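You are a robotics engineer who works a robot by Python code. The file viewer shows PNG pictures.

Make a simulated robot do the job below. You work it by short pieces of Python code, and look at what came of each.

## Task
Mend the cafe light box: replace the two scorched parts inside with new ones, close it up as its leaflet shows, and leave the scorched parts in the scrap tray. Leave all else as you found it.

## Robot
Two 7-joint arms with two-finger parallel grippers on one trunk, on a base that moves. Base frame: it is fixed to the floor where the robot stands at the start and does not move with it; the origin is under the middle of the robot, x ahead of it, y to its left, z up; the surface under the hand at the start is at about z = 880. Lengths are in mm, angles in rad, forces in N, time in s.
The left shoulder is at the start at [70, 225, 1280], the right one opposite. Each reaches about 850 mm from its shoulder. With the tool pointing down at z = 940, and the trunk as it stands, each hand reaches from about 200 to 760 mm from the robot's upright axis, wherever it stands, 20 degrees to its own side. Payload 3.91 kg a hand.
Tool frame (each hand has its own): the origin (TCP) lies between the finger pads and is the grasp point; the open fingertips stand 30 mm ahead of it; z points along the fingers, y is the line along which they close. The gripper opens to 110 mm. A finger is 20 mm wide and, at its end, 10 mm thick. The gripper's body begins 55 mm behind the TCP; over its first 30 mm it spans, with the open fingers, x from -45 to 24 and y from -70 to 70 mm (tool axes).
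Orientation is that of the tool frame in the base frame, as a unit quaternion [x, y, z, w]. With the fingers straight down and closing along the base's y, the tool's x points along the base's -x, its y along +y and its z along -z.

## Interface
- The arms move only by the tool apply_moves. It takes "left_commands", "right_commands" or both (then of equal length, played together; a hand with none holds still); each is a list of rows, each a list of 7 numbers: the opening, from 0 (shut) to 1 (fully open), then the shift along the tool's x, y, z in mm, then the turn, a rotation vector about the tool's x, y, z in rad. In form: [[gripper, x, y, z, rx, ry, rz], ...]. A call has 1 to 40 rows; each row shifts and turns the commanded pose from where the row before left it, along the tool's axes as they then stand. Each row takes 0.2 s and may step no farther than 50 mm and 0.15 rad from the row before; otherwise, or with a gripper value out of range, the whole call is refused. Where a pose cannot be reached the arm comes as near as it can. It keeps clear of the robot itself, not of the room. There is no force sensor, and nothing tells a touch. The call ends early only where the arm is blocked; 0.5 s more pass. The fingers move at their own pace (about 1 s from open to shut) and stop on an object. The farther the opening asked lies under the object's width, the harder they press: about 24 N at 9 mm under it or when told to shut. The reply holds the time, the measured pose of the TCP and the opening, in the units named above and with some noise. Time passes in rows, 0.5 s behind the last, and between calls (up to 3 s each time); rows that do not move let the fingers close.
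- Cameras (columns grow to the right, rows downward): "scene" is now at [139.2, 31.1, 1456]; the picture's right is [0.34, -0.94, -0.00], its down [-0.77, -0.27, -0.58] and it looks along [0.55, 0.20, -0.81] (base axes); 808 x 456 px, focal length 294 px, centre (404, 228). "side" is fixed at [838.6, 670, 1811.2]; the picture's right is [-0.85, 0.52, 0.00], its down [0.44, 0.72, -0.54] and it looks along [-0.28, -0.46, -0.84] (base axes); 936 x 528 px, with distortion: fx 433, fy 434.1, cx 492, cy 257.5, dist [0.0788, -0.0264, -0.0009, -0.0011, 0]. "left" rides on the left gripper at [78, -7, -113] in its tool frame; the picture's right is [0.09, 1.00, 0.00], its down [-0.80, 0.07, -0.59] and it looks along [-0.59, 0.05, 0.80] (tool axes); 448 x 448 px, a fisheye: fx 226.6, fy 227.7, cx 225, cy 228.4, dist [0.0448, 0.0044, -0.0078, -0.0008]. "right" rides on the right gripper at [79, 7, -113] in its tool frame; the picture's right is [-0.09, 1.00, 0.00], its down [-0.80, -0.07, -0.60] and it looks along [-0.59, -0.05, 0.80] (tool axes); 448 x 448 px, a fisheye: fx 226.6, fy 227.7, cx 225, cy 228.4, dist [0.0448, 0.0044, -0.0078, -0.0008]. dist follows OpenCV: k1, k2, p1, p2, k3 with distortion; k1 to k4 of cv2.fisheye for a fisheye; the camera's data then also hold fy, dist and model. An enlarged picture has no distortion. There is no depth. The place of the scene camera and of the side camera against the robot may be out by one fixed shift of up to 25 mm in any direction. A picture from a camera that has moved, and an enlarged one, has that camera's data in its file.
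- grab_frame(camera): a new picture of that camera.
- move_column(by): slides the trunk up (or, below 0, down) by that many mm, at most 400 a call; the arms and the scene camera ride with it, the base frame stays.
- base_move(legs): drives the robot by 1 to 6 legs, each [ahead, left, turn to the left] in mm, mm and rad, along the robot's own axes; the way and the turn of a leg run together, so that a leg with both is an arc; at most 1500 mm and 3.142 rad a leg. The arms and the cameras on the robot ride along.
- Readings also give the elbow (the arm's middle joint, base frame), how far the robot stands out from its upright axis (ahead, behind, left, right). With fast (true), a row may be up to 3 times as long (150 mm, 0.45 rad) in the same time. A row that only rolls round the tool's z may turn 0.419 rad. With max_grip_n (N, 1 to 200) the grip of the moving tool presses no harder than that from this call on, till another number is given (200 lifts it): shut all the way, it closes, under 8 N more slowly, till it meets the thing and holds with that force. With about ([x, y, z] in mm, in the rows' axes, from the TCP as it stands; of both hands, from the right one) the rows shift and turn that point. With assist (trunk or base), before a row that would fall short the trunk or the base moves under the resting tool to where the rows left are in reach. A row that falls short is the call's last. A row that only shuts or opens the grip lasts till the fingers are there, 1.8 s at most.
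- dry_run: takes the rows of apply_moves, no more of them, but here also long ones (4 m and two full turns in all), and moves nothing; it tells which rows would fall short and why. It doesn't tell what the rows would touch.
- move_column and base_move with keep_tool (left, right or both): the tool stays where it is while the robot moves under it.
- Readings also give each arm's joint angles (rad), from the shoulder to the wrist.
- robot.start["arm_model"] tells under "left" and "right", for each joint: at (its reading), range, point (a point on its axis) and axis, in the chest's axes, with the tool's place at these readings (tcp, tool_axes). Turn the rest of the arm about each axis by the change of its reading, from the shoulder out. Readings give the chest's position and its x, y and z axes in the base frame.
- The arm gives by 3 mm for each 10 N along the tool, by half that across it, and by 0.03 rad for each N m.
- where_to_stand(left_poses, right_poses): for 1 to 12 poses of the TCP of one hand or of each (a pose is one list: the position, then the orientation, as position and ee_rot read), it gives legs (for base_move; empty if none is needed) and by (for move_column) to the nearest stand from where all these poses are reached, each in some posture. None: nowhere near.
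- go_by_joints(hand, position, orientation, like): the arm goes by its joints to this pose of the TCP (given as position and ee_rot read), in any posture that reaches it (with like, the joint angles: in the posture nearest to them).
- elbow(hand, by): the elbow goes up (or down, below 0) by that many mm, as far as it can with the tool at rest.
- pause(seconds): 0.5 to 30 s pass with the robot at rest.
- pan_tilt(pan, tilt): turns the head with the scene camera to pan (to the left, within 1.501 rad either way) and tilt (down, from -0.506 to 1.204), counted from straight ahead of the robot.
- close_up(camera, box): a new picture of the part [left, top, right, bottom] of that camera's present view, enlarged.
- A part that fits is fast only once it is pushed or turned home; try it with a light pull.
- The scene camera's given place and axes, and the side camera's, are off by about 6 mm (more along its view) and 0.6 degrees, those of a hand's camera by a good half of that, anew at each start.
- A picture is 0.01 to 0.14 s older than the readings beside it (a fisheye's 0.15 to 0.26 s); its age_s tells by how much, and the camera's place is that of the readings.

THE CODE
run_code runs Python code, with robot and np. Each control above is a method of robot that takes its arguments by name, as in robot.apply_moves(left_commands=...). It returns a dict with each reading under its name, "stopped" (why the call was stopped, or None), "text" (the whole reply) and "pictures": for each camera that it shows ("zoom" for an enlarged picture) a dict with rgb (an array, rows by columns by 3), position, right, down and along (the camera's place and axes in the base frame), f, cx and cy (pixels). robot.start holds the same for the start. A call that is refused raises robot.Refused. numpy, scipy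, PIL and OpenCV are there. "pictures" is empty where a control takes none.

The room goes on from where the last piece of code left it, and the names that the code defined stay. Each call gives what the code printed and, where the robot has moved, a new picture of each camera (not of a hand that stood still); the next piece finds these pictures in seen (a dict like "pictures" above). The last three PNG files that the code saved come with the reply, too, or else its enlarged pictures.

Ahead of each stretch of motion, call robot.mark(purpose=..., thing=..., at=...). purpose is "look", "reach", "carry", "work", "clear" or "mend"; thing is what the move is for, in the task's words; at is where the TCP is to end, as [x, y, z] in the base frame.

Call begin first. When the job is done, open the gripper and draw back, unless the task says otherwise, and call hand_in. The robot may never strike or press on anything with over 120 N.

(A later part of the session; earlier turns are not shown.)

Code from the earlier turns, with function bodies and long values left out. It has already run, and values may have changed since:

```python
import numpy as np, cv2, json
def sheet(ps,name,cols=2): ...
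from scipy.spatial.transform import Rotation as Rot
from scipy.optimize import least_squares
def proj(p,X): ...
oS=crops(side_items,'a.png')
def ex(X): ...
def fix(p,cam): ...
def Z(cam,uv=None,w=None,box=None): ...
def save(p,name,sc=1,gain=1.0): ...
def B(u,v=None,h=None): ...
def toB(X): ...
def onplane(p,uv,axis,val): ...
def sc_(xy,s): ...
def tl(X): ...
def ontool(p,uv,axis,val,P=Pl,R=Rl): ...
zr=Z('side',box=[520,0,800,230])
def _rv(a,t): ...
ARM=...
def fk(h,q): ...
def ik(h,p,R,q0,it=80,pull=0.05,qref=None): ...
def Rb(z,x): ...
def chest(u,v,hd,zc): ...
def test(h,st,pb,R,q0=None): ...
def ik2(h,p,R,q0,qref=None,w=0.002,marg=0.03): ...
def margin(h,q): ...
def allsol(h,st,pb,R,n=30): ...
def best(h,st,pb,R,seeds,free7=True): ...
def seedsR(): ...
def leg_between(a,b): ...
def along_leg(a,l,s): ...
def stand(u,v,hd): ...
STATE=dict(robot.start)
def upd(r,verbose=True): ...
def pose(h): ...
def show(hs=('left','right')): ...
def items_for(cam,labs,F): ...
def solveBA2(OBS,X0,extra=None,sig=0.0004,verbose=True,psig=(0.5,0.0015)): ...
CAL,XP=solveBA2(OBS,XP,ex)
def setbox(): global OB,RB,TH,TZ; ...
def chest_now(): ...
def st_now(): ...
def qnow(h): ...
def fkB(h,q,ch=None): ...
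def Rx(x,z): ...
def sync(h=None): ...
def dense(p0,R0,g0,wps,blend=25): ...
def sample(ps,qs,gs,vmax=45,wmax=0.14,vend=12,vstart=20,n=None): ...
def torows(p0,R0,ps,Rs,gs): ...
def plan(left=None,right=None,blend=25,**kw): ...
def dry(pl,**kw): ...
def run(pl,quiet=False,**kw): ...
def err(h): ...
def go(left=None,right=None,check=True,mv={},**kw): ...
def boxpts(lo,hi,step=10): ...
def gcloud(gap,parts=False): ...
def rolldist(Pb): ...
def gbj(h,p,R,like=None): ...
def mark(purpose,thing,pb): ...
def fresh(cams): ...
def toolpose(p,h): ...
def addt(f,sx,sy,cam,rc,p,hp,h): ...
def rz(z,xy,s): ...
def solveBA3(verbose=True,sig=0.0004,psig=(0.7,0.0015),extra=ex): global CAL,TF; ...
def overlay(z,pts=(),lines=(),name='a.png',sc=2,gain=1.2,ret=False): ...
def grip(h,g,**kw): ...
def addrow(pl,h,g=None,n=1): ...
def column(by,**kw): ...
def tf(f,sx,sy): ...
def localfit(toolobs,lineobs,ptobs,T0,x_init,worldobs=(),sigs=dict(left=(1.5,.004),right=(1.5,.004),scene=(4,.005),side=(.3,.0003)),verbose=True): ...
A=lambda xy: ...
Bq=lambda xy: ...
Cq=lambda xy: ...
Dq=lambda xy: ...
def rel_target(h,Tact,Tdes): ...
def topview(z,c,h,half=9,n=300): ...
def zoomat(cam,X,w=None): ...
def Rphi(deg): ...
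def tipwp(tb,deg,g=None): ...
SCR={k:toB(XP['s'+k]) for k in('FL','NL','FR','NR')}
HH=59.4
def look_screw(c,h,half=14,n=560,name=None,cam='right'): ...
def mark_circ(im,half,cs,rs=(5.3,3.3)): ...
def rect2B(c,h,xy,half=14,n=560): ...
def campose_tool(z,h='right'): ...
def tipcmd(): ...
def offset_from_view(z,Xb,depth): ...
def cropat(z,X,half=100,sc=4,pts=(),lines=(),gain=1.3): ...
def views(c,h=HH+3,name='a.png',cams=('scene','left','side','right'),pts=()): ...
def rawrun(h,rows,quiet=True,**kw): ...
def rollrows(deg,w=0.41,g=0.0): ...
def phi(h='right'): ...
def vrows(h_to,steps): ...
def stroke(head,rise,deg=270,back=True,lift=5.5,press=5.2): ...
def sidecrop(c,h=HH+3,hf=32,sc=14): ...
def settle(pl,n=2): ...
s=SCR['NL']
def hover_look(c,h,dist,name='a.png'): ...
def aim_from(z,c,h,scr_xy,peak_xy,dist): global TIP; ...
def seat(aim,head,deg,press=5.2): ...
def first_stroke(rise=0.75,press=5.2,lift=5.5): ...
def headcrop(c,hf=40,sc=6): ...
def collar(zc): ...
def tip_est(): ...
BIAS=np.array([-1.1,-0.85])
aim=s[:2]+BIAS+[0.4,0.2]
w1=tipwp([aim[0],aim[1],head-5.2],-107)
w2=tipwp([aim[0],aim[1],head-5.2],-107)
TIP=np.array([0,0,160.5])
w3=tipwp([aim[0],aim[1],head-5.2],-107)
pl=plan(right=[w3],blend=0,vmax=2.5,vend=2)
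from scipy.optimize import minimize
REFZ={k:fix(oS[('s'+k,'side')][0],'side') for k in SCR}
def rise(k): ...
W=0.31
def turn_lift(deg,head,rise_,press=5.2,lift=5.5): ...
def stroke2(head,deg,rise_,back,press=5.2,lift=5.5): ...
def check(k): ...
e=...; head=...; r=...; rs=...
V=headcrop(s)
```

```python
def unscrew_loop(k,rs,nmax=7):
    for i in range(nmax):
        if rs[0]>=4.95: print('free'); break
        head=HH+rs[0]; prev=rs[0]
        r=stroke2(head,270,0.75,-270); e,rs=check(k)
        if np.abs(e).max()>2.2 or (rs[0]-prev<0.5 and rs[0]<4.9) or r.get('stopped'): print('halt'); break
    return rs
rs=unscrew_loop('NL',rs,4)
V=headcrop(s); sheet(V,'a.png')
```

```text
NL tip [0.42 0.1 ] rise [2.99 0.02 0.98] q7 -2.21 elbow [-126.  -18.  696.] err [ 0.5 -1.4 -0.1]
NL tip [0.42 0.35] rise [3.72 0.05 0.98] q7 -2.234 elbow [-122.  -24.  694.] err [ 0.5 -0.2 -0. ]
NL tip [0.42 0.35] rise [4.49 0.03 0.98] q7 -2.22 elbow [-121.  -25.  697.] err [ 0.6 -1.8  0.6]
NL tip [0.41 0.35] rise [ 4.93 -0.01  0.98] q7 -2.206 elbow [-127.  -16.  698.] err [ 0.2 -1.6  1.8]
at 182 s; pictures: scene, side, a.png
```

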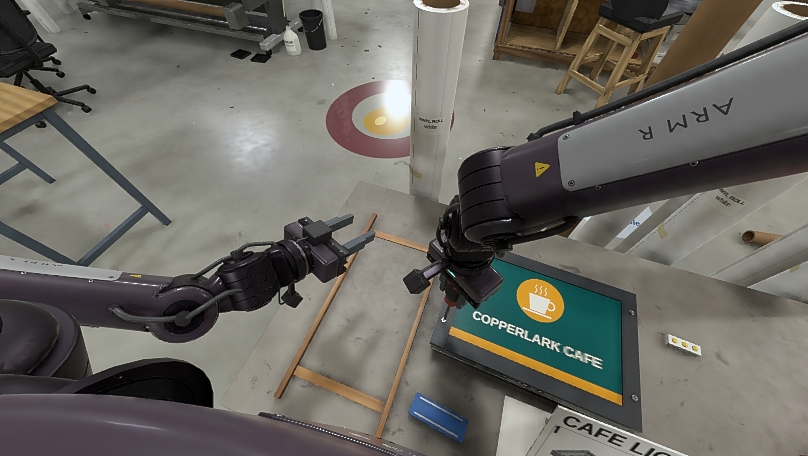

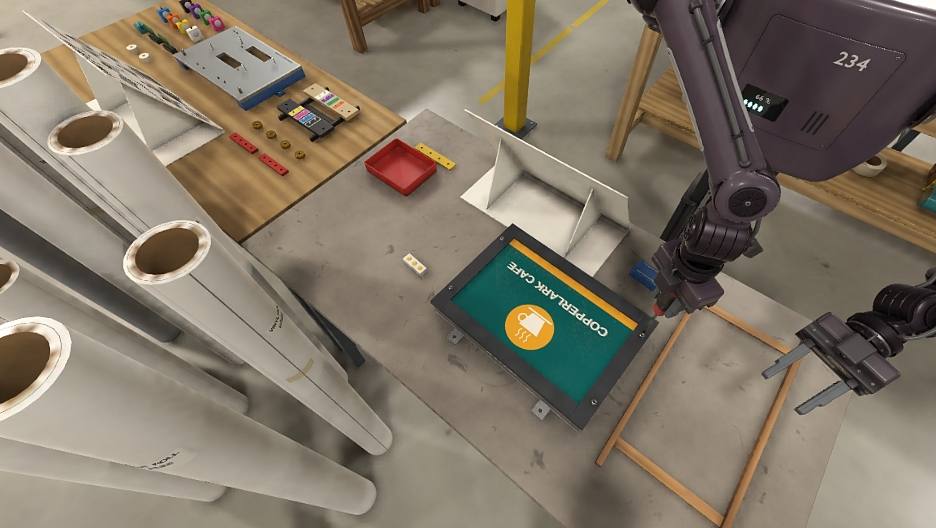

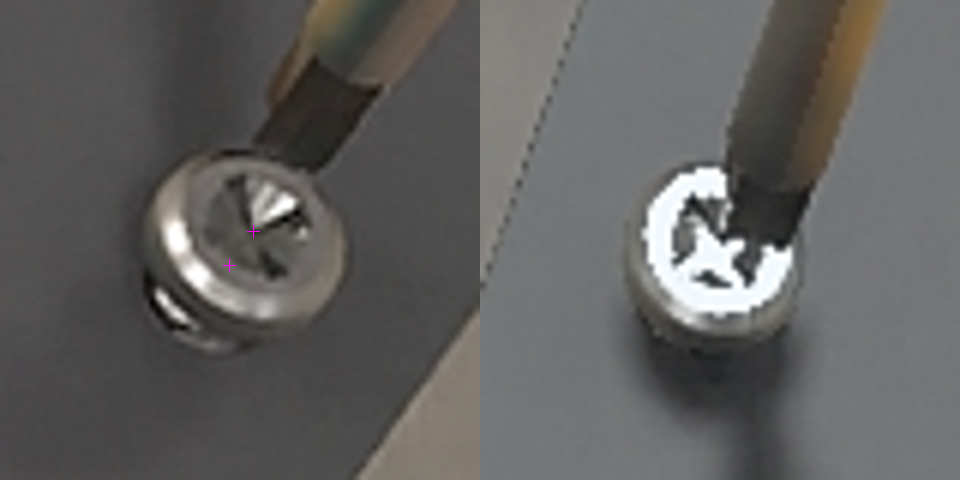

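```python
def tippath(pts,degs,n=None):
    "waypoints for the tip with roll spread so that no hop exceeds 120 deg"
    out=[]; p0=tipcmd(); d0=degs[0]
    for p,d in zip(pts,degs[1:]):
        k=int(np.ceil(abs(d-d0)/100)) or 1
        for j in range(1,k+1): out.append(tipwp(p0+(np.array(p,float)-p0)*j/k,d0+(d-d0)*j/k))
        p0=np.array(p,float); d0=d
    return out
s=SCR['FR']; aim=s[:2]+BIAS
mark('reach','far-right screw',[aim[0],aim[1],HH+TIP[2]])
t0=tipcmd()
pl=plan(right=tippath([t0+[4,-8,28],[aim[0]-15,aim[1]+30,HH+42],[aim[0],aim[1],HH+26]],[150,140,-165,-180]),blend=20,wmax=0.3)
if dry(pl): r=run(settle(pl),fast=True)
z=hover_look(s,HH,26); print(tip_est()[0])
```

```text
dry 22 rows: every row is in reach
right err (array([3.2, 2.4, 0.4]), array([ 0.6,  4. , 10.2]))
right tcp [  92.93 -190.69  246.32] z [-0.  0. -1.] x [-1.   -0.01  0.  ] gap 31.7 q [ 1.84  0.91 -2.1   1.4  -1.29  0.21  2.09] elbow [-176. -286.  586.]
base [-462.18  151.7 ] 0.054 chest [50.8, 381.7, 1419.6] t 187.6
[ 0.66 -0.12]
at 188 s; pictures: scene, right, side, a.png
```

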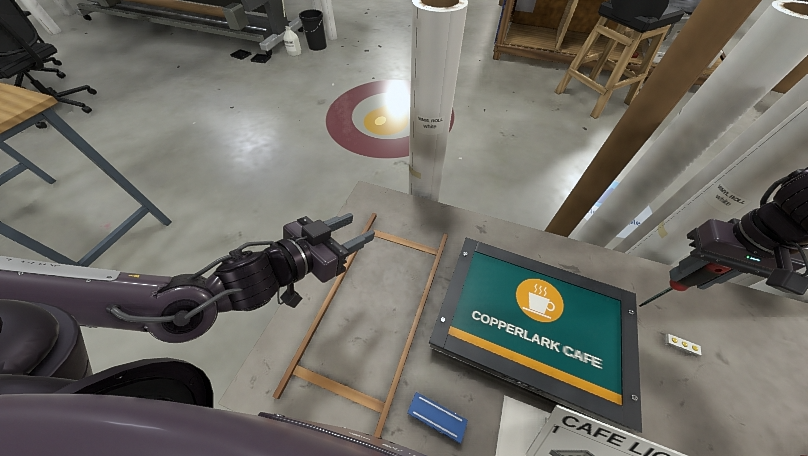

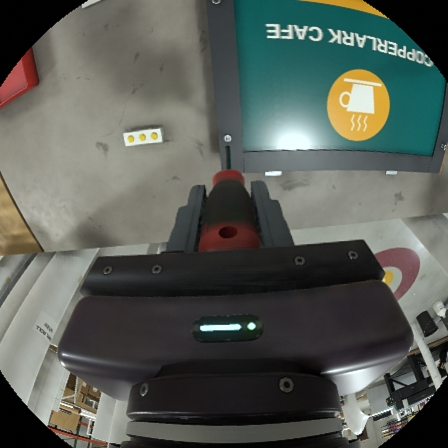

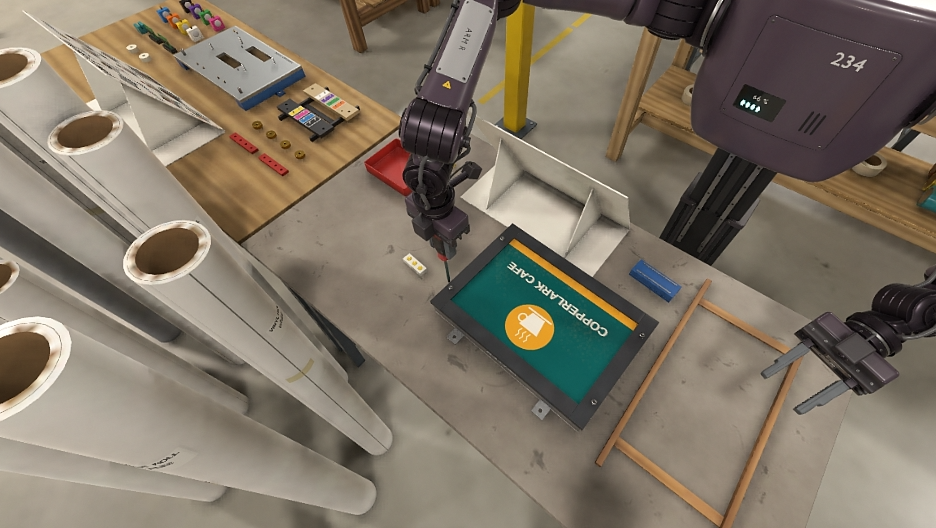

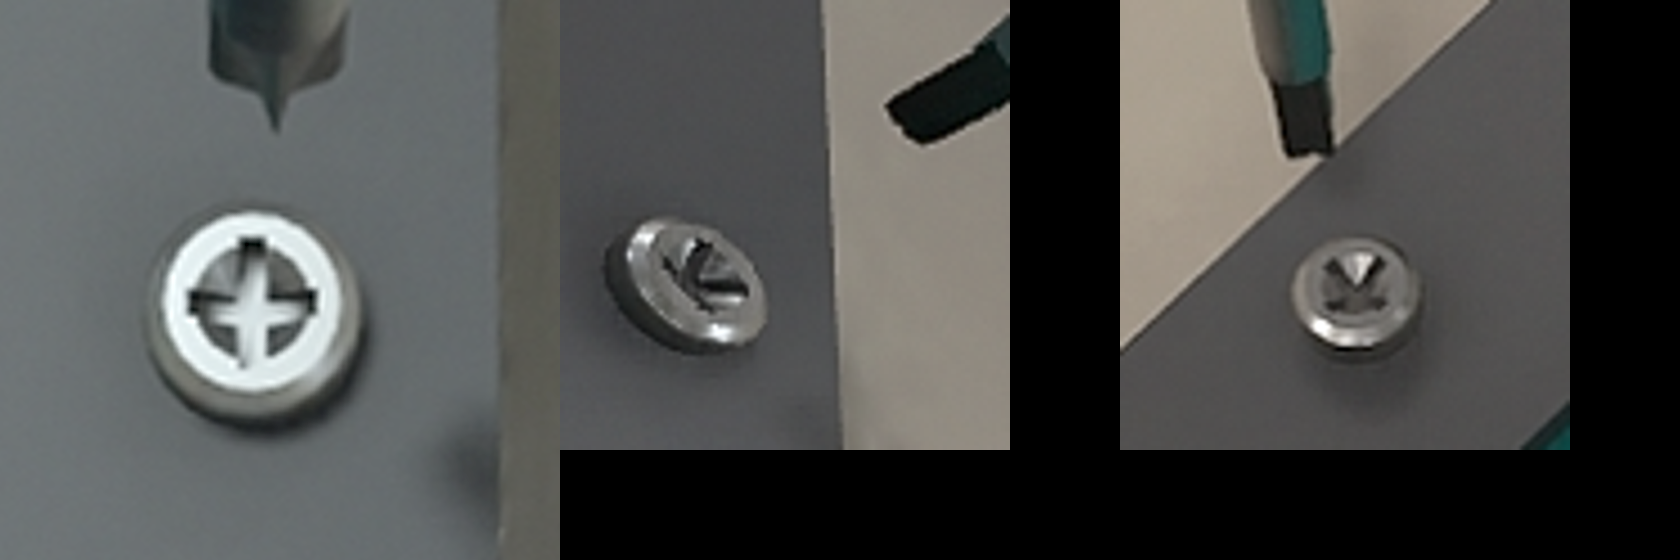

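```python
aim=aim_from(z,s,HH,(252,302),(277,134),26)
mark('work','far-right screw',[aim[0],aim[1],54.5+TIP[2]])
r=seat(aim,HH,-180); print(err('right'),tip_est()[0])
V=views(s,name=None,cams=('scene','side','right'))[1]; sheet(V,'a.png',3)
print(robot.dry_run(right_commands=rollrows(270))['text'])
```

```text
tip in tool [0.17 0.11] screw in tool [  2.84   1.04 186.5 ] aim [  86.91 -192.     59.4 ] nominal [  90.44 -191.85   59.37]
(array([2. , 0.8, 1.2]), array([-3. ,  6.5, 10.2])) [0.6  0.12]
every row is in reach
at 189 s; pictures: scene, right, side, a.png
```

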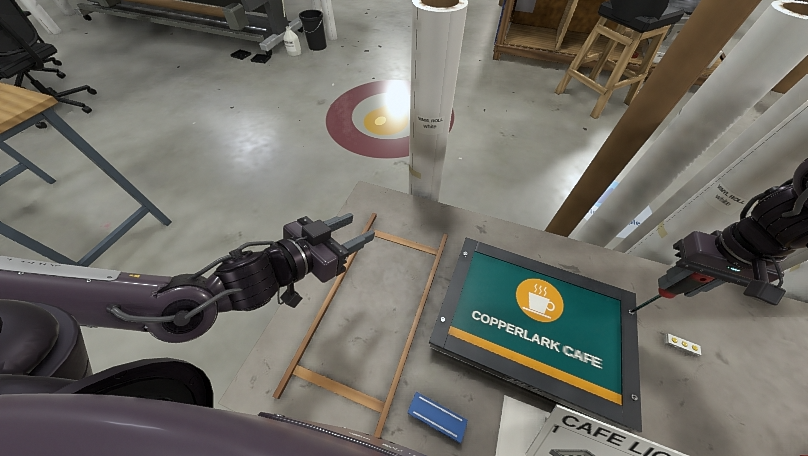

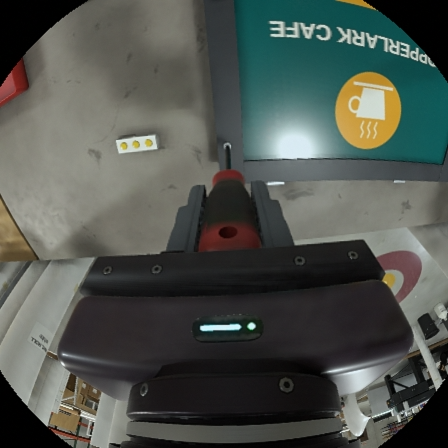

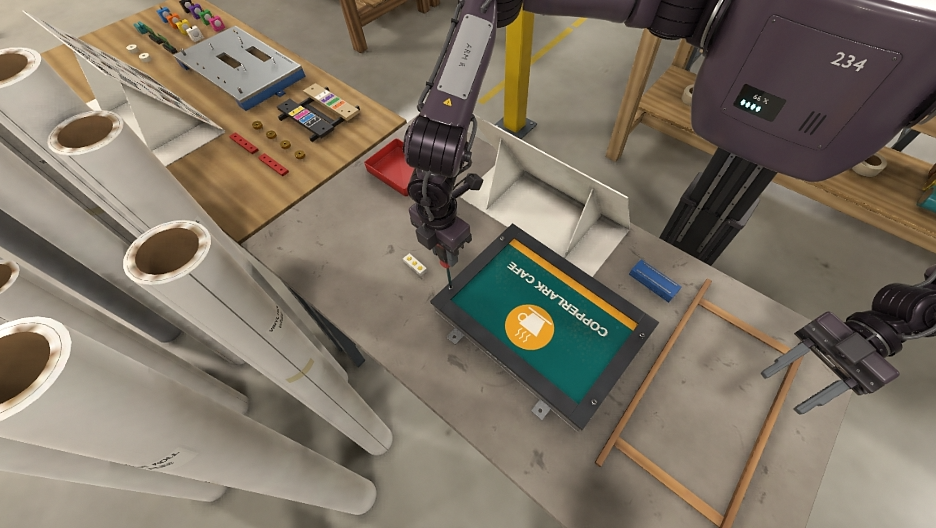

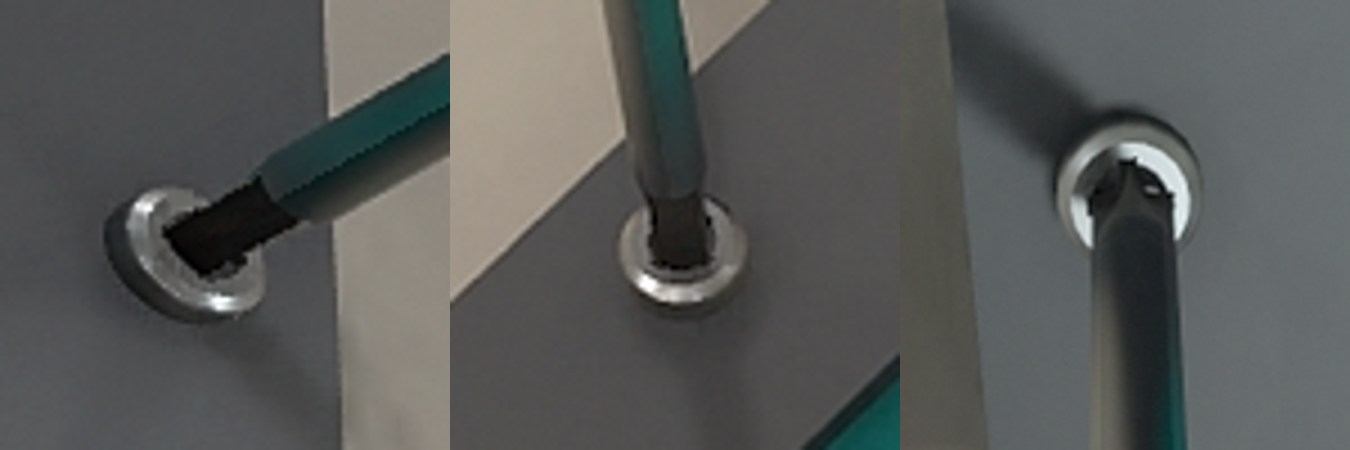

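```python
r=turn_lift(262,HH,0.75); e,rs=check('FR')
z1,im1=look_screw(s,HH+rs[0])
if rs[0]>0.5 and np.abs(e).max()<2.2: rs=unscrew_loop('FR',rs,6)
z2,im2=look_screw(s,HH+rs[0])
sheet([mark_circ(im1,14,[]),mark_circ(im2,14,[])]+headcrop(s)[:1],'a.png',3)
```

```text
FR tip [-0.3   0.05] rise [ 0.66 -0.02  0.99] q7 -2.44 elbow [-168. -281.  591.] err [ 4.1  0.5 -0.8]
FR tip [-0.38  0.04] rise [1.35 0.   0.98] q7 -2.454 elbow [-174. -281.  586.] err [2.9 2.1 1. ]
FR tip [-0.27  0.05] rise [ 2.1  -0.01  0.98] q7 -2.431 elbow [-172. -279.  593.] err [2.5 1.1 0.2]
FR tip [-0.39  0.04] rise [ 2.89 -0.03  0.97] q7 -2.447 elbow [-168. -282.  589.] err [1.3 0.4 0.5]
FR tip [-0.75  0.74] rise [ 3.64 -0.01  0.98] q7 -2.436 elbow [-172. -280.  591.] err [2.5 2.1 0.9]
FR tip [-0.41  0.52] rise [ 4.34 -0.    0.97] q7 -2.454 elbow [-171. -284.  592.] err [2.6 2.2 0. ]
FR tip [-0.39  0.52] rise [4.86 0.17 0.98] q7 -2.443 elbow [-168. -282.  593.] err [ 3.2  2.8 -0.1]
at 238 s; pictures: scene, right, side, a.png
```

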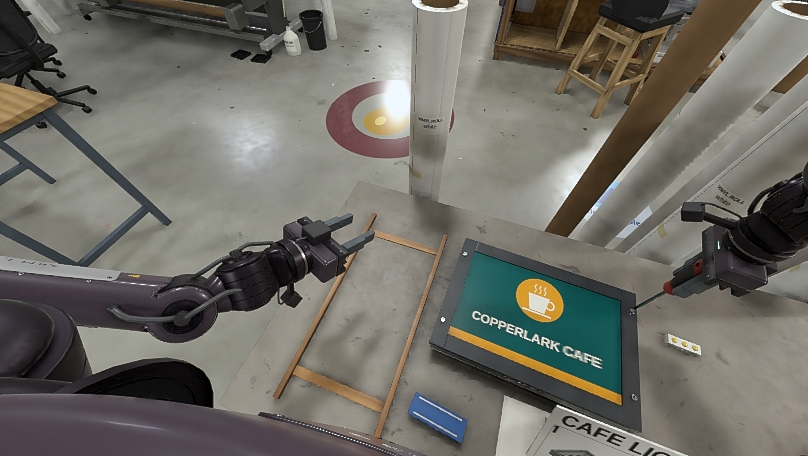

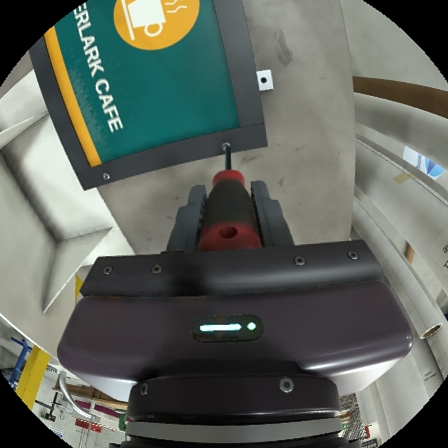

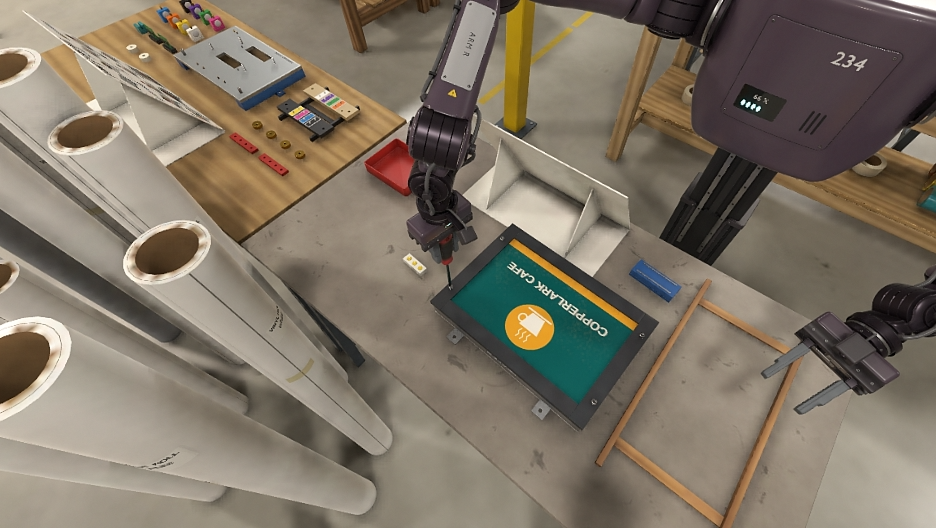

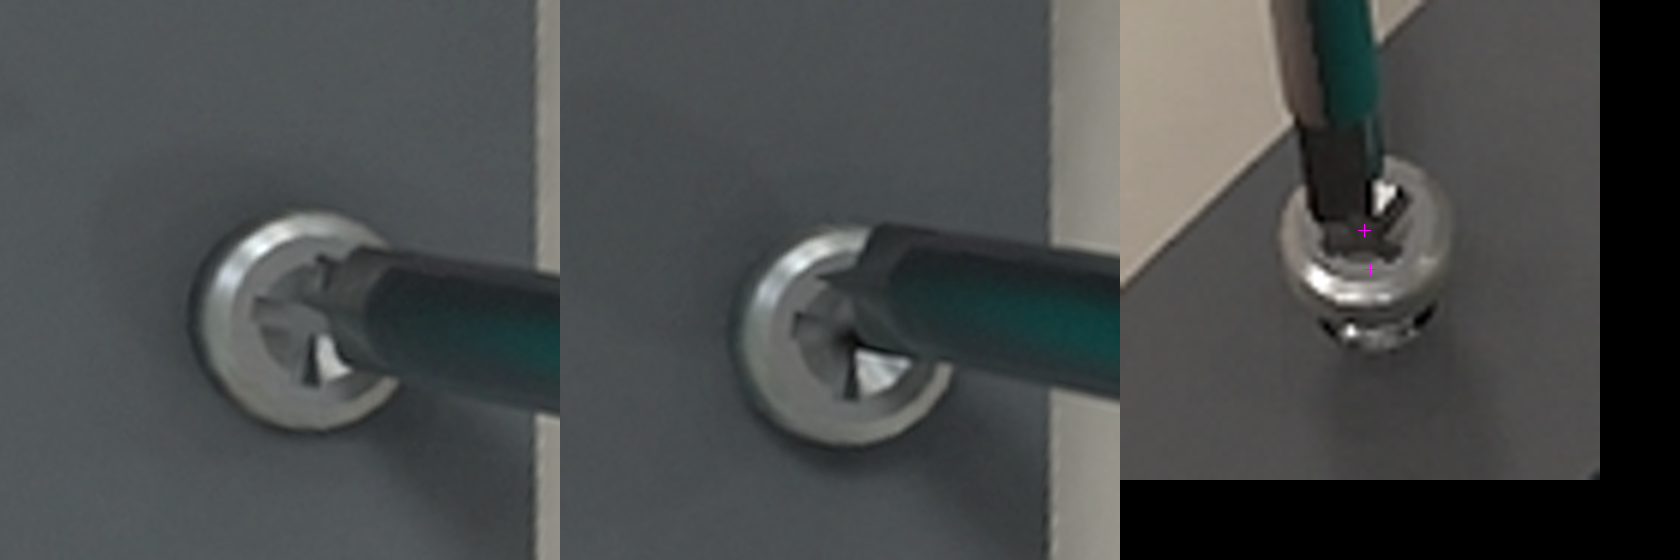

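```python
s=SCR['NR']; aim=s[:2]+[-2.5,-0.8]
mark('reach','near-right screw',[aim[0],aim[1],HH+TIP[2]])
t0=tipcmd(); print(phi())
pl=plan(right=tippath([t0+[-6,0,26],[aim[0]+25,aim[1],HH+40],[aim[0],aim[1],HH+26]],[82,72,-160,-180]),blend=20,wmax=0.3)
ok=dry(pl)
print(robot.dry_run(right_commands=pl['right']['rows']+[[0,0,0,31,0,0,0]]+rollrows(270))['text'])
if ok: r=run(settle(pl),fast=True)
z=hover_look(s,HH,26); print(tip_est()[0])
```

```text
82.00000000000016
dry 18 rows: every row is in reach
every row is in reach
right err (array([ 3.1, -2.7, -0.4]), array([-2. ,  0.3, 18.4]))
right tcp [ -89.91 -196.03  245.52] z [-0. -0. -1.] x [-1.   -0.02  0.  ] gap 31.7 q [ 1.84  1.49 -1.96  2.13 -1.45 -0.05  2.24] elbow [-323. -363.  548.]
base [-462.18  151.7 ] 0.054 chest [50.8, 381.3, 1422.0] t 242.1
[-0.23 -0.19]
at 242 s; pictures: scene, right, side, a.png
```

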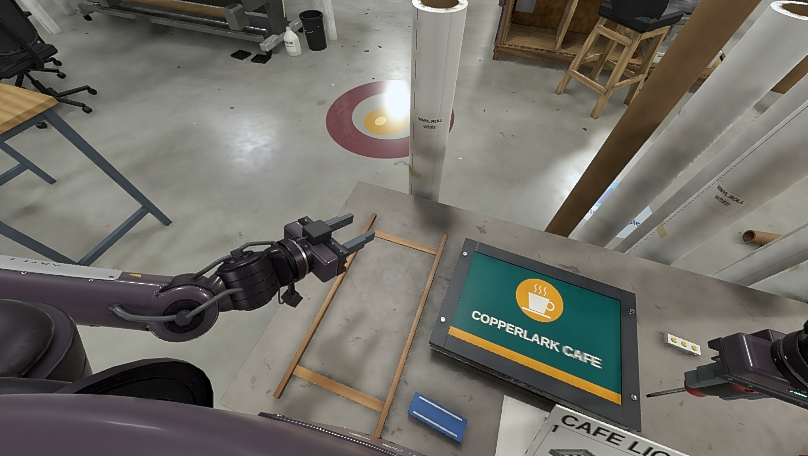

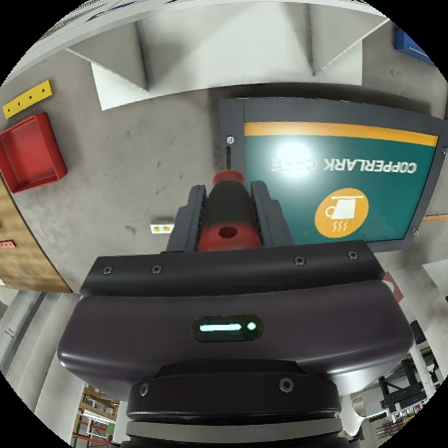

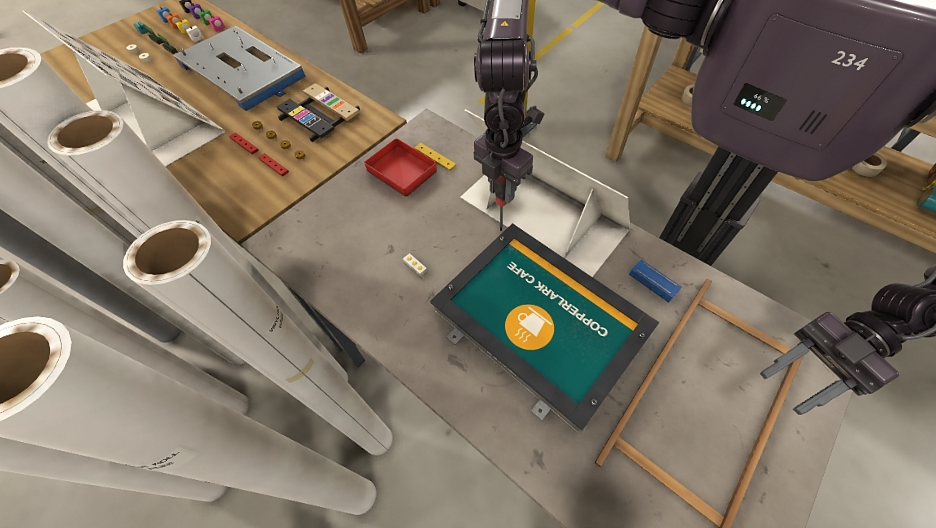

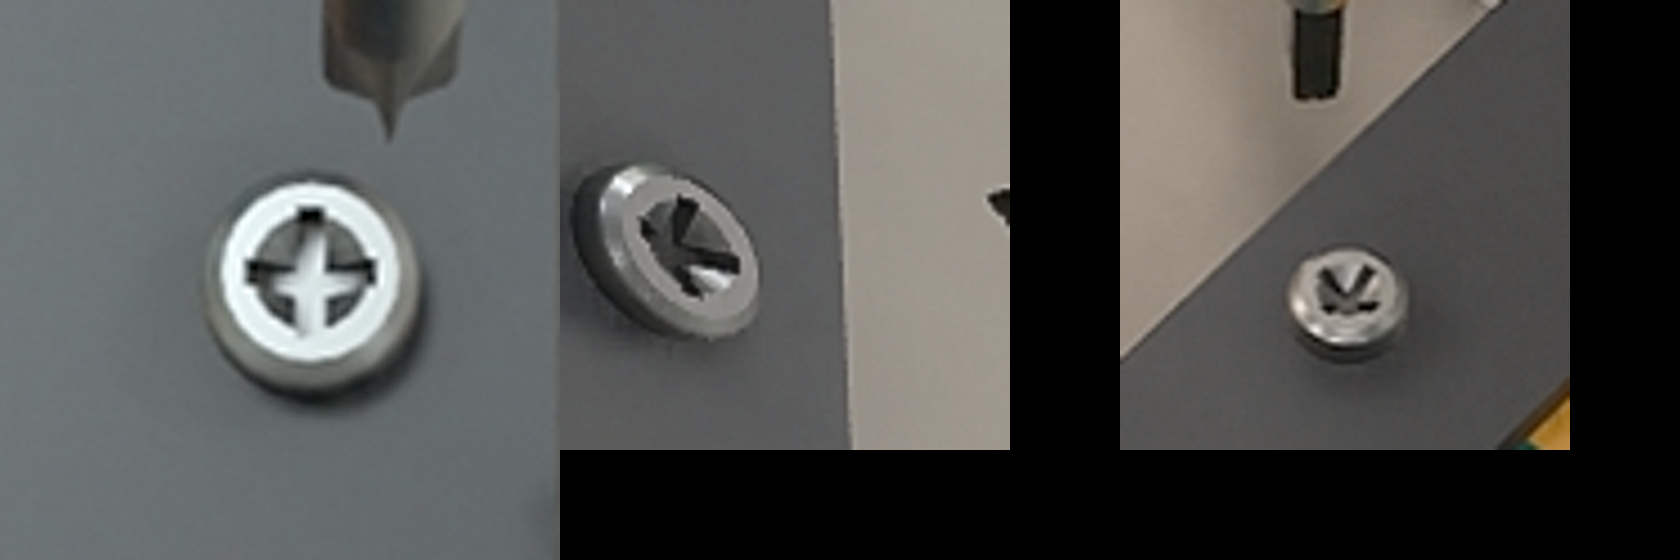

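```python
aim=aim_from(z,s,HH,(311,271),(389,145),26)
mark('work','near-right screw',[aim[0],aim[1],54.5+TIP[2]])
r=seat(aim,HH,-181); print(err('right'),tip_est()[0],qnow('right'))
V=views(s,name=None,cams=('scene','side','right'))[1]; sheet(V,'a.png',3)
print(robot.dry_run(right_commands=rollrows(270))['text'])
```

```text
tip in tool [-0.29  0.69] screw in tool [  0.16   4.32 186.5 ] aim [ -93.22 -189.05   59.4 ] nominal [ -90.16 -192.05   59.61]
(array([ 2.5, -2.5,  0.8]), array([-2. ,  0.3, 21.7])) [-0.16 -0.67] [ 1.76  1.47 -2.    2.11 -1.36 -0.11  2.25]
every row is in reach
at 243 s; pictures: scene, right, side, a.png
```

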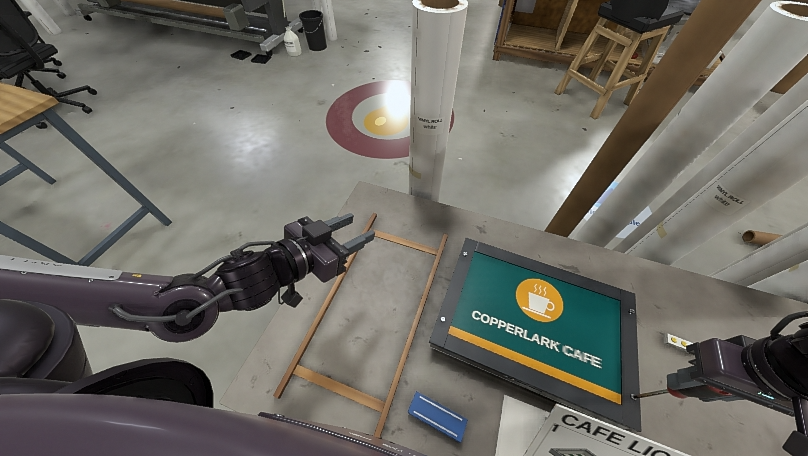

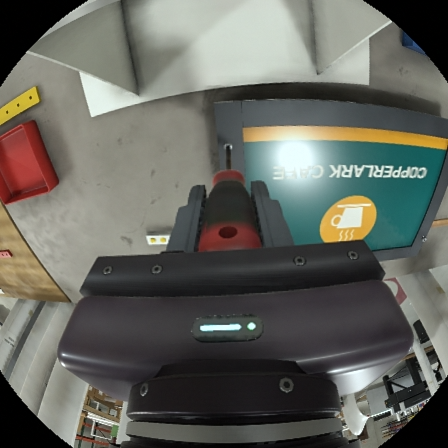

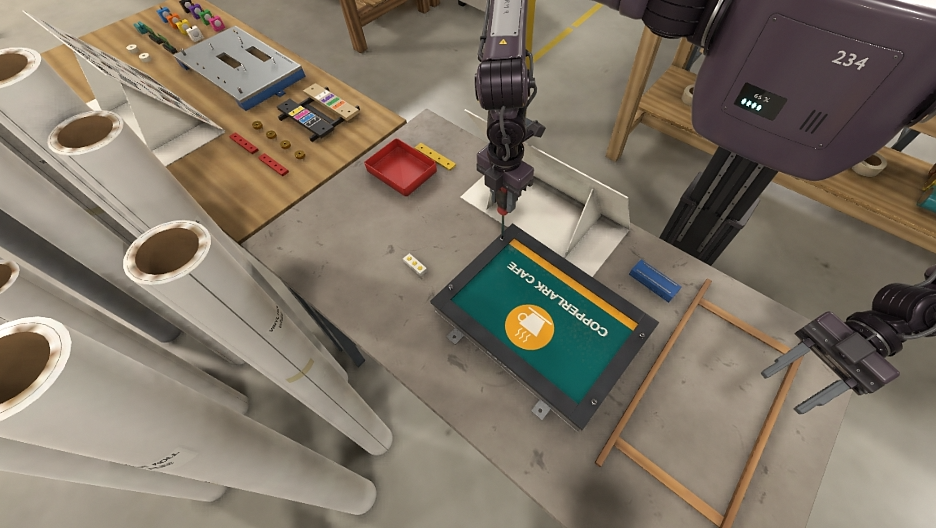

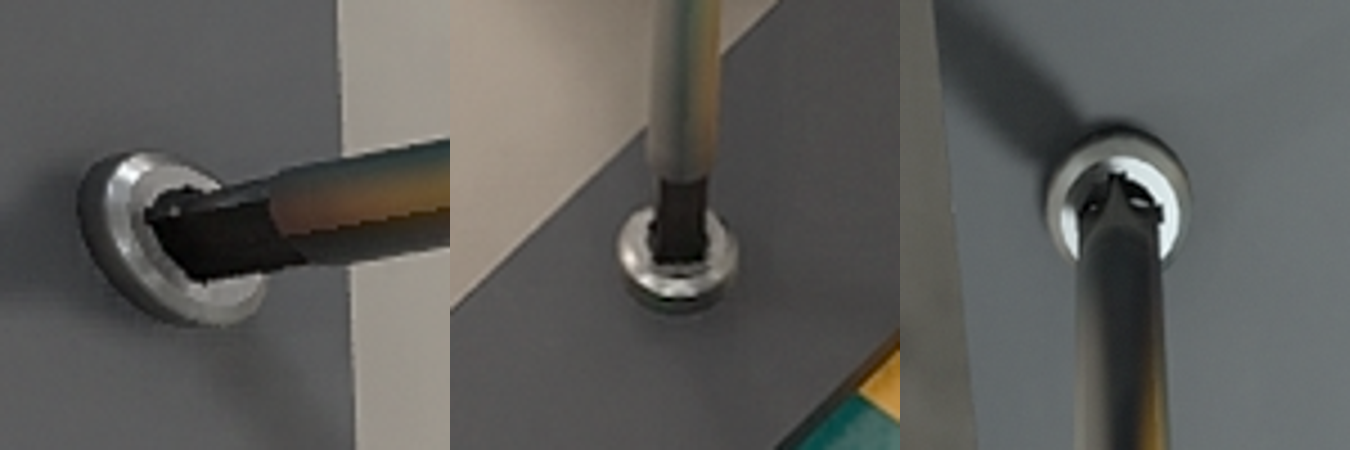

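```python
def check(k):
    e=tip_est()[0]; TIP[:2]=e*[0.9,0.4]; rs=rise(k); print(k,'tip',e,'rise',rs,'q7',qnow('right')[6],'elbow',toB(STATE['right_elbow']).round(),'err',err('right')[0]); return e,rs
r=turn_lift(270,HH,0.75); e,rs=check('NR')
z1,im1=look_screw(s,HH+rs[0])
if rs[0]>0.5 and np.abs(e).max()<2.2: rs=unscrew_loop('NR',rs,6)
z2,im2=look_screw(s,HH+rs[0])
sheet([mark_circ(im1,14,[]),mark_circ(im2,14,[])]+headcrop(s)[:1],'a.png',3)
```

```text
NR tip [-1.1   1.44] rise [ 0.64 -0.02  0.98] q7 -2.454 elbow [-315. -364.  548.] err [ 2.8 -1.6 -0.4]
NR tip [-0.17  1.75] rise [ 1.39 -0.01  0.98] q7 -2.466 elbow [-316. -360.  545.] err [ 1.5 -2.8 -1.8]
NR tip [-0.46  1.97] rise [ 2.04 -0.03  0.97] q7 -2.471 elbow [-316. -360.  545.] err [ 2.5 -2.4 -0.4]
NR tip [-0.34  1.5 ] rise [2.81 0.02 0.98] q7 -2.471 elbow [-313. -364.  544.] err [ 1.4 -0.7 -0.1]
NR tip [-0.37  1.98] rise [ 3.57 -0.01  0.97] q7 -2.478 elbow [-319. -364.  540.] err [ 3.6 -1.  -0.5]
NR tip [-0.21  1.75] rise [ 4.27 -0.01  0.97] q7 -2.482 elbow [-315. -361.  539.] err [ 1.8 -0.7 -0.1]
NR tip [-0.23  1.75] rise [4.71 0.35 0.95] q7 -2.489 elbow [-318. -360.  538.] err [ 1.7 -0.1 -0.7]
halt
at 296 s; pictures: scene, right, side, a.png
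```

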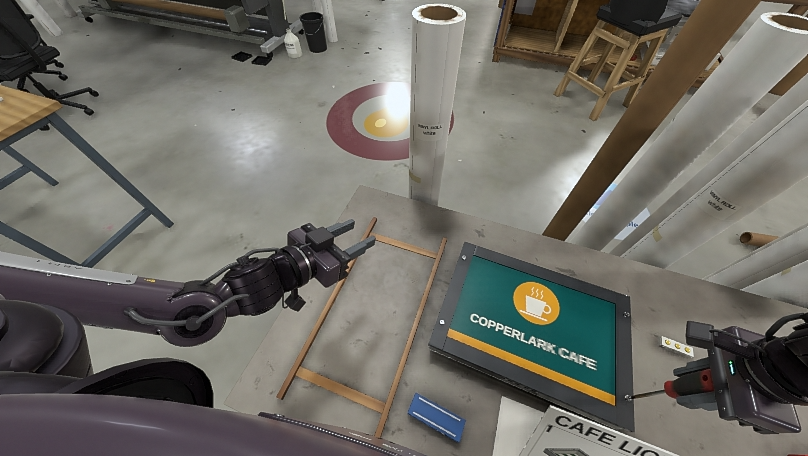

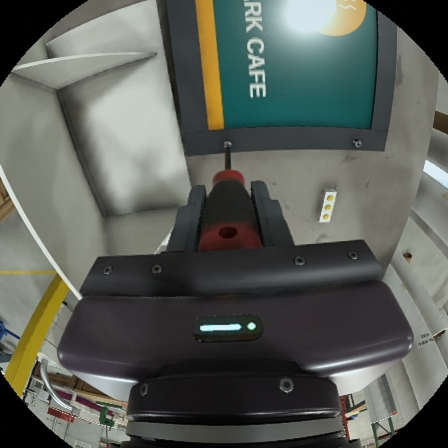

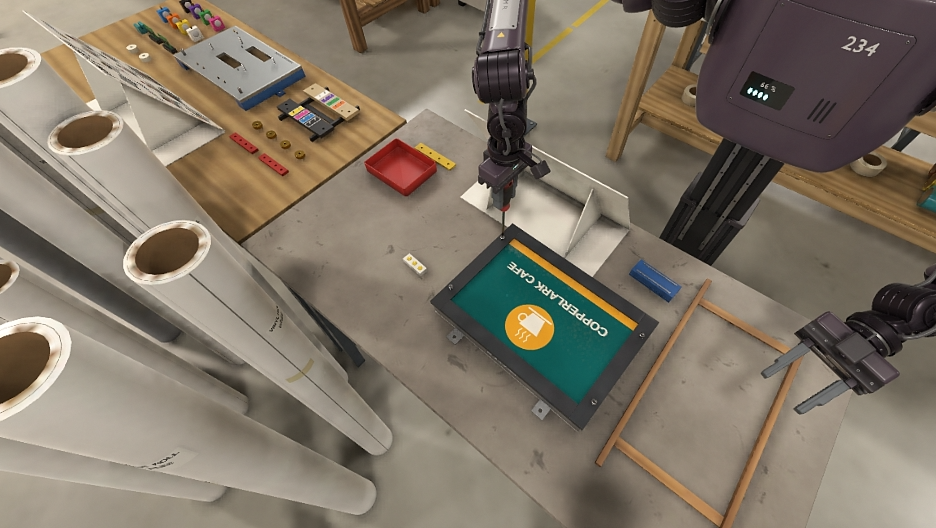

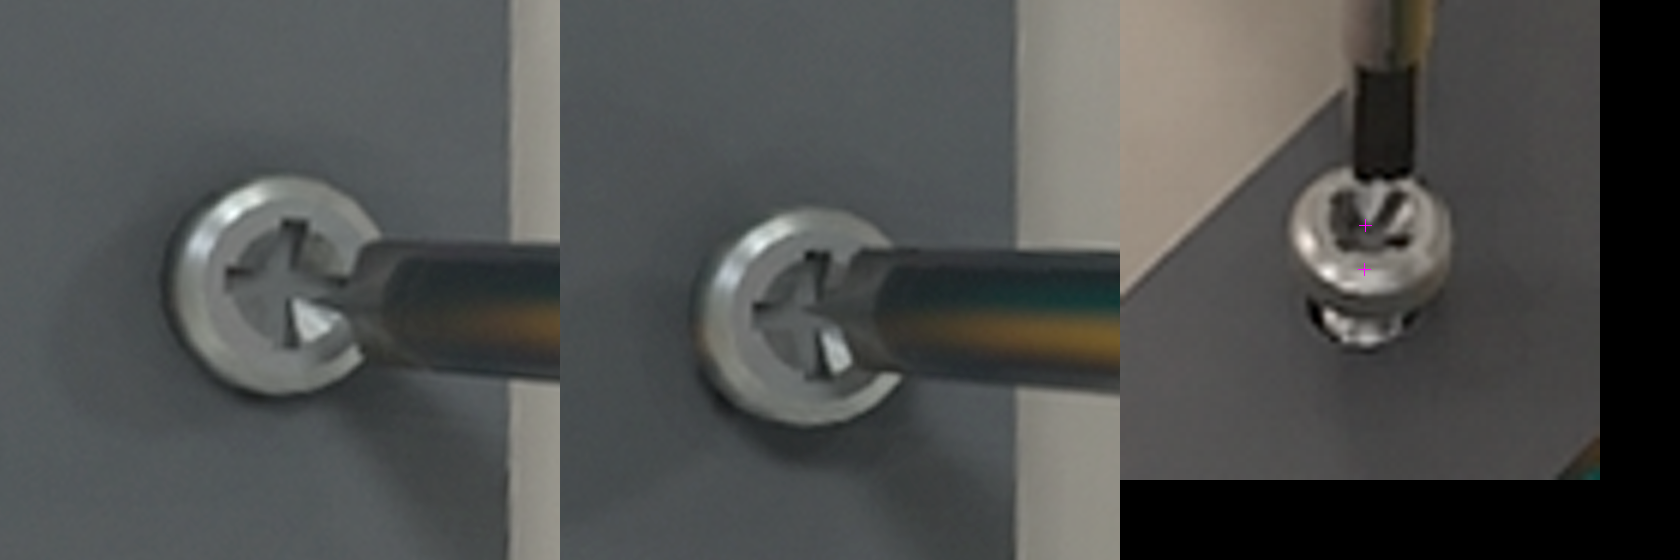

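```python
zt=Z('side',box=[400,95,540,215]); 
def gridlines(us,vs,h=0): return [[B(u,vs[0],h),B(u,vs[-1],h)] for u in us]+[[B(us[0],v,h),B(us[-1],v,h)] for v in vs]
overlay(zt,[],gridlines([-360,-300,-200,-100],[-700,-600,-500,-400]),'a.png',sc=1.8)
show()
```

```text
left tcp [-69.2  400.26 257.22] z [ 0.88 -0.31 -0.36] x [-0.34  0.11 -0.93] gap 48.9 q [ 0.94  1.53 -2.07  2.32  0.71 -0.25  0.93] elbow [-400.  679.  539.]
right tcp [ -91.85 -189.87  229.72] z [ 0.  0. -1.] x [-0.01  1.    0.  ] gap 31.7 q [ 0.89  1.46 -1.09  2.1  -1.43 -0.16 -2.49] elbow [-318. -360.  538.]
base [-462.18  151.7 ] 0.054 chest [49.0, 380.4, 1440.5] t 296.5
at 296 s; pictures: a.png
```

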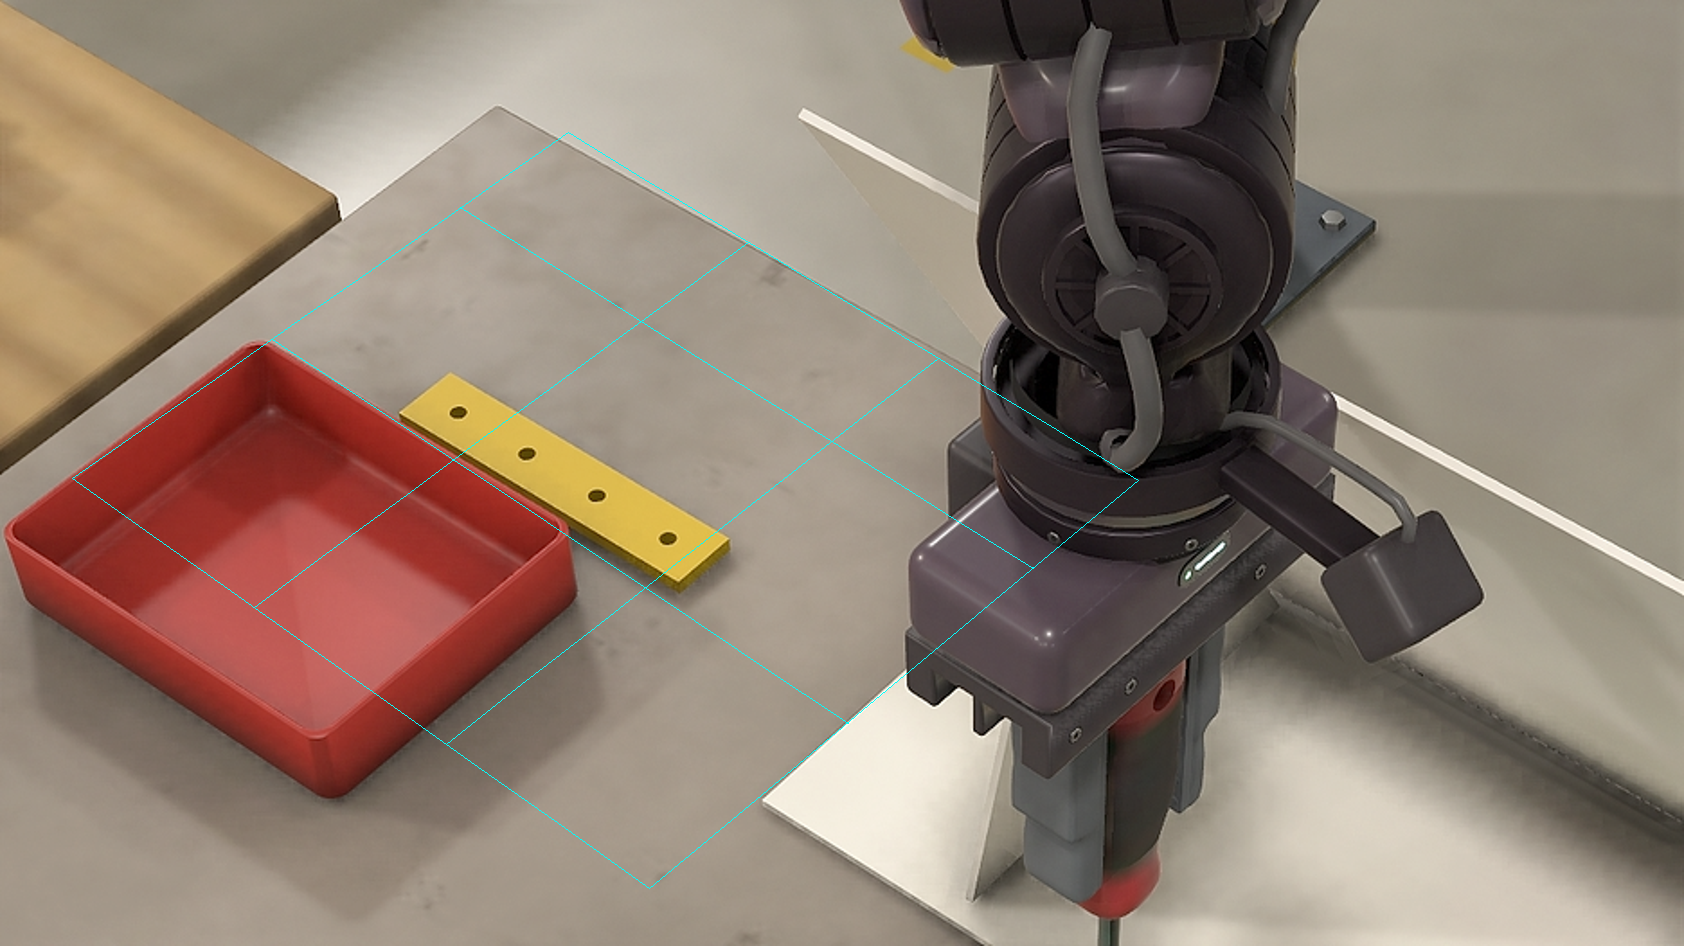

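```python
for nm,xy,h in(('corner',(497,106),0),('edge',(975,372),0),('edge2',(760,250),0),('strip',(730,543),6),('strip2',(679,581),6),('base',(763,801),3),('gus',(972,900),3),('trayFL',(325,738),35),('trayNL',(568,522),35),('trayNR',(258,340),35),('trayFR',(6,530),35),('trayFLb',(330,797),0)):
    print(nm,onplane(zt,sc_(xy,1.8),2,h))
zrf=fix(zr,'side')
for nm,xy in(('gusL bottom',(542,778)),('gusR',(118,758))): print(nm,onplane(zrf,sc_(xy,1.6),2,3))
TA=np.radians(2.55); RT=Rot.from_euler('z',TA).as_matrix()
def obox(lo,hi,R=np.eye(3)): lo=np.array(lo,float);hi=np.array(hi,float); return (R@((lo+hi)/2),R,(hi-lo)/2)
def sdbox(P,b):
    q=np.abs((P-b[0])@b[1])-b[2]; return np.linalg.norm(np.maximum(q,0),axis=1)+np.minimum(q.max(1),0)
lb,lt,lr=toB(XP['lBL']),toB(XP['lTL']),toB(XP['lTR'])
ey=(lt-lr)/np.linalg.norm(lt-lr); ez=(lt-lb)-ey*((lt-lb)@ey); Lb=np.linalg.norm(ez); ez/=Lb; ex_=np.cross(ey,ez)
OBST={'table':obox([-390,-722,-35],[318,580,0],RT),'board':((lb+lr)/2+ex_*2,np.stack([ex_,ey,ez],1),np.array([3,np.linalg.norm(lt-lr)/2+1,Lb/2+2])),
'lbase':obox([-360,-390,0],[-167,34,3.5],RT),'box':obox([-145,-205,0],[145,205,56]),'tray':obox([-185,-668,0],[-45,-494,38]),'strip':obox([-238,-630,0],[-198,-486,6]),
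'blue':obox([-284,86,0],[-236,200,27]),'table2':obox([-300,-1600,-35],[400,-735,70],RT),'rail1':obox([-336,246,0],[175,259,13.5],RT),'rail2':obox([-336,466,0],[175,479,13.5],RT)}
def clear_pts(P,rad=0,skip=()):
    d={k:float((sdbox(P,b)-rad).min()) for k,b in OBST.items() if k not in skip}
    d['roll']=float((np.hypot(P[:,0]-365,P[:,1]-392)-55-rad).min())
    k=min(d,key=d.get); return round(d[k]),k
def armpts(P):
    s=np.linspace(0,1,10)[:,None]
    pts=np.vstack([P[1]+s*(P[3]-P[1]),P[3]+s*(P[4]-P[3]),P[4]+s*(P[5]-P[4]),P[5][None],P[4][None],P[3][None]])
    return pts,np.r_[np.full(10,55),np.full(10,42),np.full(10,42),58,55,62]
def track(h,ps,Rs,q0=None,ch=None,gap=40,extra=None,skip=(),every=1,verbose=True):
    "follow a path with my own IK (limit-avoiding) and report clearances"
    c,Rc=ch or chest_now(); q=qnow(h) if q0 is None else np.array(q0); m=ARM[h];lo,hi=m['rng'][:,0],m['rng'][:,1];mid=(lo+hi)/2
    G=gcloud(gap); out=[]
    for i,(p,R) in enumerate(zip(ps,Rs)):
        pp=Rc.T@(p-c);Rr=Rc.T@R;qp=q.copy()
        def f(q):
            t,Rt,P,A=fk(h,q); return np.r_[(t-pp)/300,Rot.from_matrix(Rt@Rr.T).as_rotvec(),0.01*np.exp(-3*np.minimum(q-lo,hi-q)),0.006*(q-qp)]
        def J(q):
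            t,Rt,P,A=fk(h,q); return np.vstack([np.cross(A,t-P).T/300,A.T,np.diag(0.01*np.exp(-3*np.minimum(q-lo,hi-q))*3*np.sign(q-mid)),0.006*np.eye(7)])
        s=least_squares(f,np.clip(q,lo+.002,hi-.002),J,bounds=(lo,hi),max_nfev=40); q=s.x
        P=fkB(h,q,(c,Rc))[2]; ap,ar=armpts(P)
        row=(i,round(300*np.linalg.norm(s.fun[:6]),1),round(margin(h,q),2),q.round(2),P[3].round(),'arm',clear_pts(ap,ar),'hand',clear_pts(toB(p+G@R.T),0,skip))+(('load',clear_pts(toB(p+extra@R.T),0,skip)) if extra is not None else ())
        if verbose and (i%every==0 or i==len(ps)-1): print(*row)
        out.append(row)
    return q
SDPTS=np.vstack([boxpts([-3,-3,58],[3,3,160.5]),boxpts([-14,-14,-45],[14,14,58])])
dpark=np.array([np.cos(TA)*np.cos(.052),np.sin(TA)*np.cos(.052),-np.sin(.052)])
Rpark=Rb(dpark,(0,0,1)); Ppark=np.array([-366+46,-458,14.5])
for zc in(1440,1340,1280):
    S=allsol('right',st_now()[:3]+(zc,),Ppark,Rpark,25); print(zc,len(S))
    for q,P in sorted(S,key=lambda s:-margin('right',s[0]))[:5]: print('   ',q,'m',round(margin('right',q),2),'elbow',P[3].round(),clear_pts(*armpts(P)))
```

```text
corner [-352.77 -733.59    0.  ]
edge [-363.44 -484.33    0.  ]
edge2 [-359.8  -593.56   -0.  ]
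strip [-232.48 -487.9     6.  ]
strip2 [-206.55 -488.66    6.  ]
base [-152.19 -395.91    3.  ]
gus [-166.63 -312.07    3.  ]
trayFL [ -56.23 -506.52   35.  ]
trayNL [-182.44 -516.76   35.  ]
trayNR [-173.59 -669.72   35.  ]
trayFR [ -49.   -664.17   35.  ]
trayFLb [ -56.43 -512.77    0.  ]
gusL bottom [-339.1   -64.52    3.  ]
gusR [-155.61 -303.22    3.  ]
1440 0
1340 14
    [-0.74  0.55  0.23  0.67  1.03  1.39 -1.54] m 0.41 elbow [-528. -238.  262.] (84, 'table')
    [-0.78  0.62  0.67  0.66 -1.04  1.39  2.97] m 0.37 elbow [-525. -261.  282.] (84, 'table')
    [-0.78  0.62  0.67  0.66 -1.04  1.39  2.97] m 0.37 elbow [-525. -261.  282.] (84, 'table')
    [-0.78  0.62  0.67  0.66 -1.04  1.39  2.97] m 0.37 elbow [-525. -261.  282.] (84, 'table')
    [-0.91  0.52  0.41  0.92  0.41  1.35 -2.09] m 0.24 elbow [-562. -236.  290.] (84, 'table')
1280 8
    [-0.87  0.46  1.05  0.95 -1.25  1.11  2.97] m 0.21 elbow [-565. -228.  227.] (84, 'table')
    [-1.02  0.42  0.88  1.16 -0.67  1.22 -2.85] m 0.13 elbow [-594. -217.  252.] (84, 'table')
    [-1.1   0.59  0.34  1.09  0.91  1.19 -1.66] m 0.05 elbow [-582. -251.  273.] (84, 'table')
    [-1.12  0.45  0.69  1.23 -0.04  1.25 -2.38] m 0.03 elbow [-604. -222.  272.] (84, 'table')
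    [-0.97  0.7   0.02  0.85  1.44  1.03 -1.23] m 0.03 elbow [-547. -272.  257.] (84, 'table')
at 296 s; pictures: none, as the robot has not moved
```

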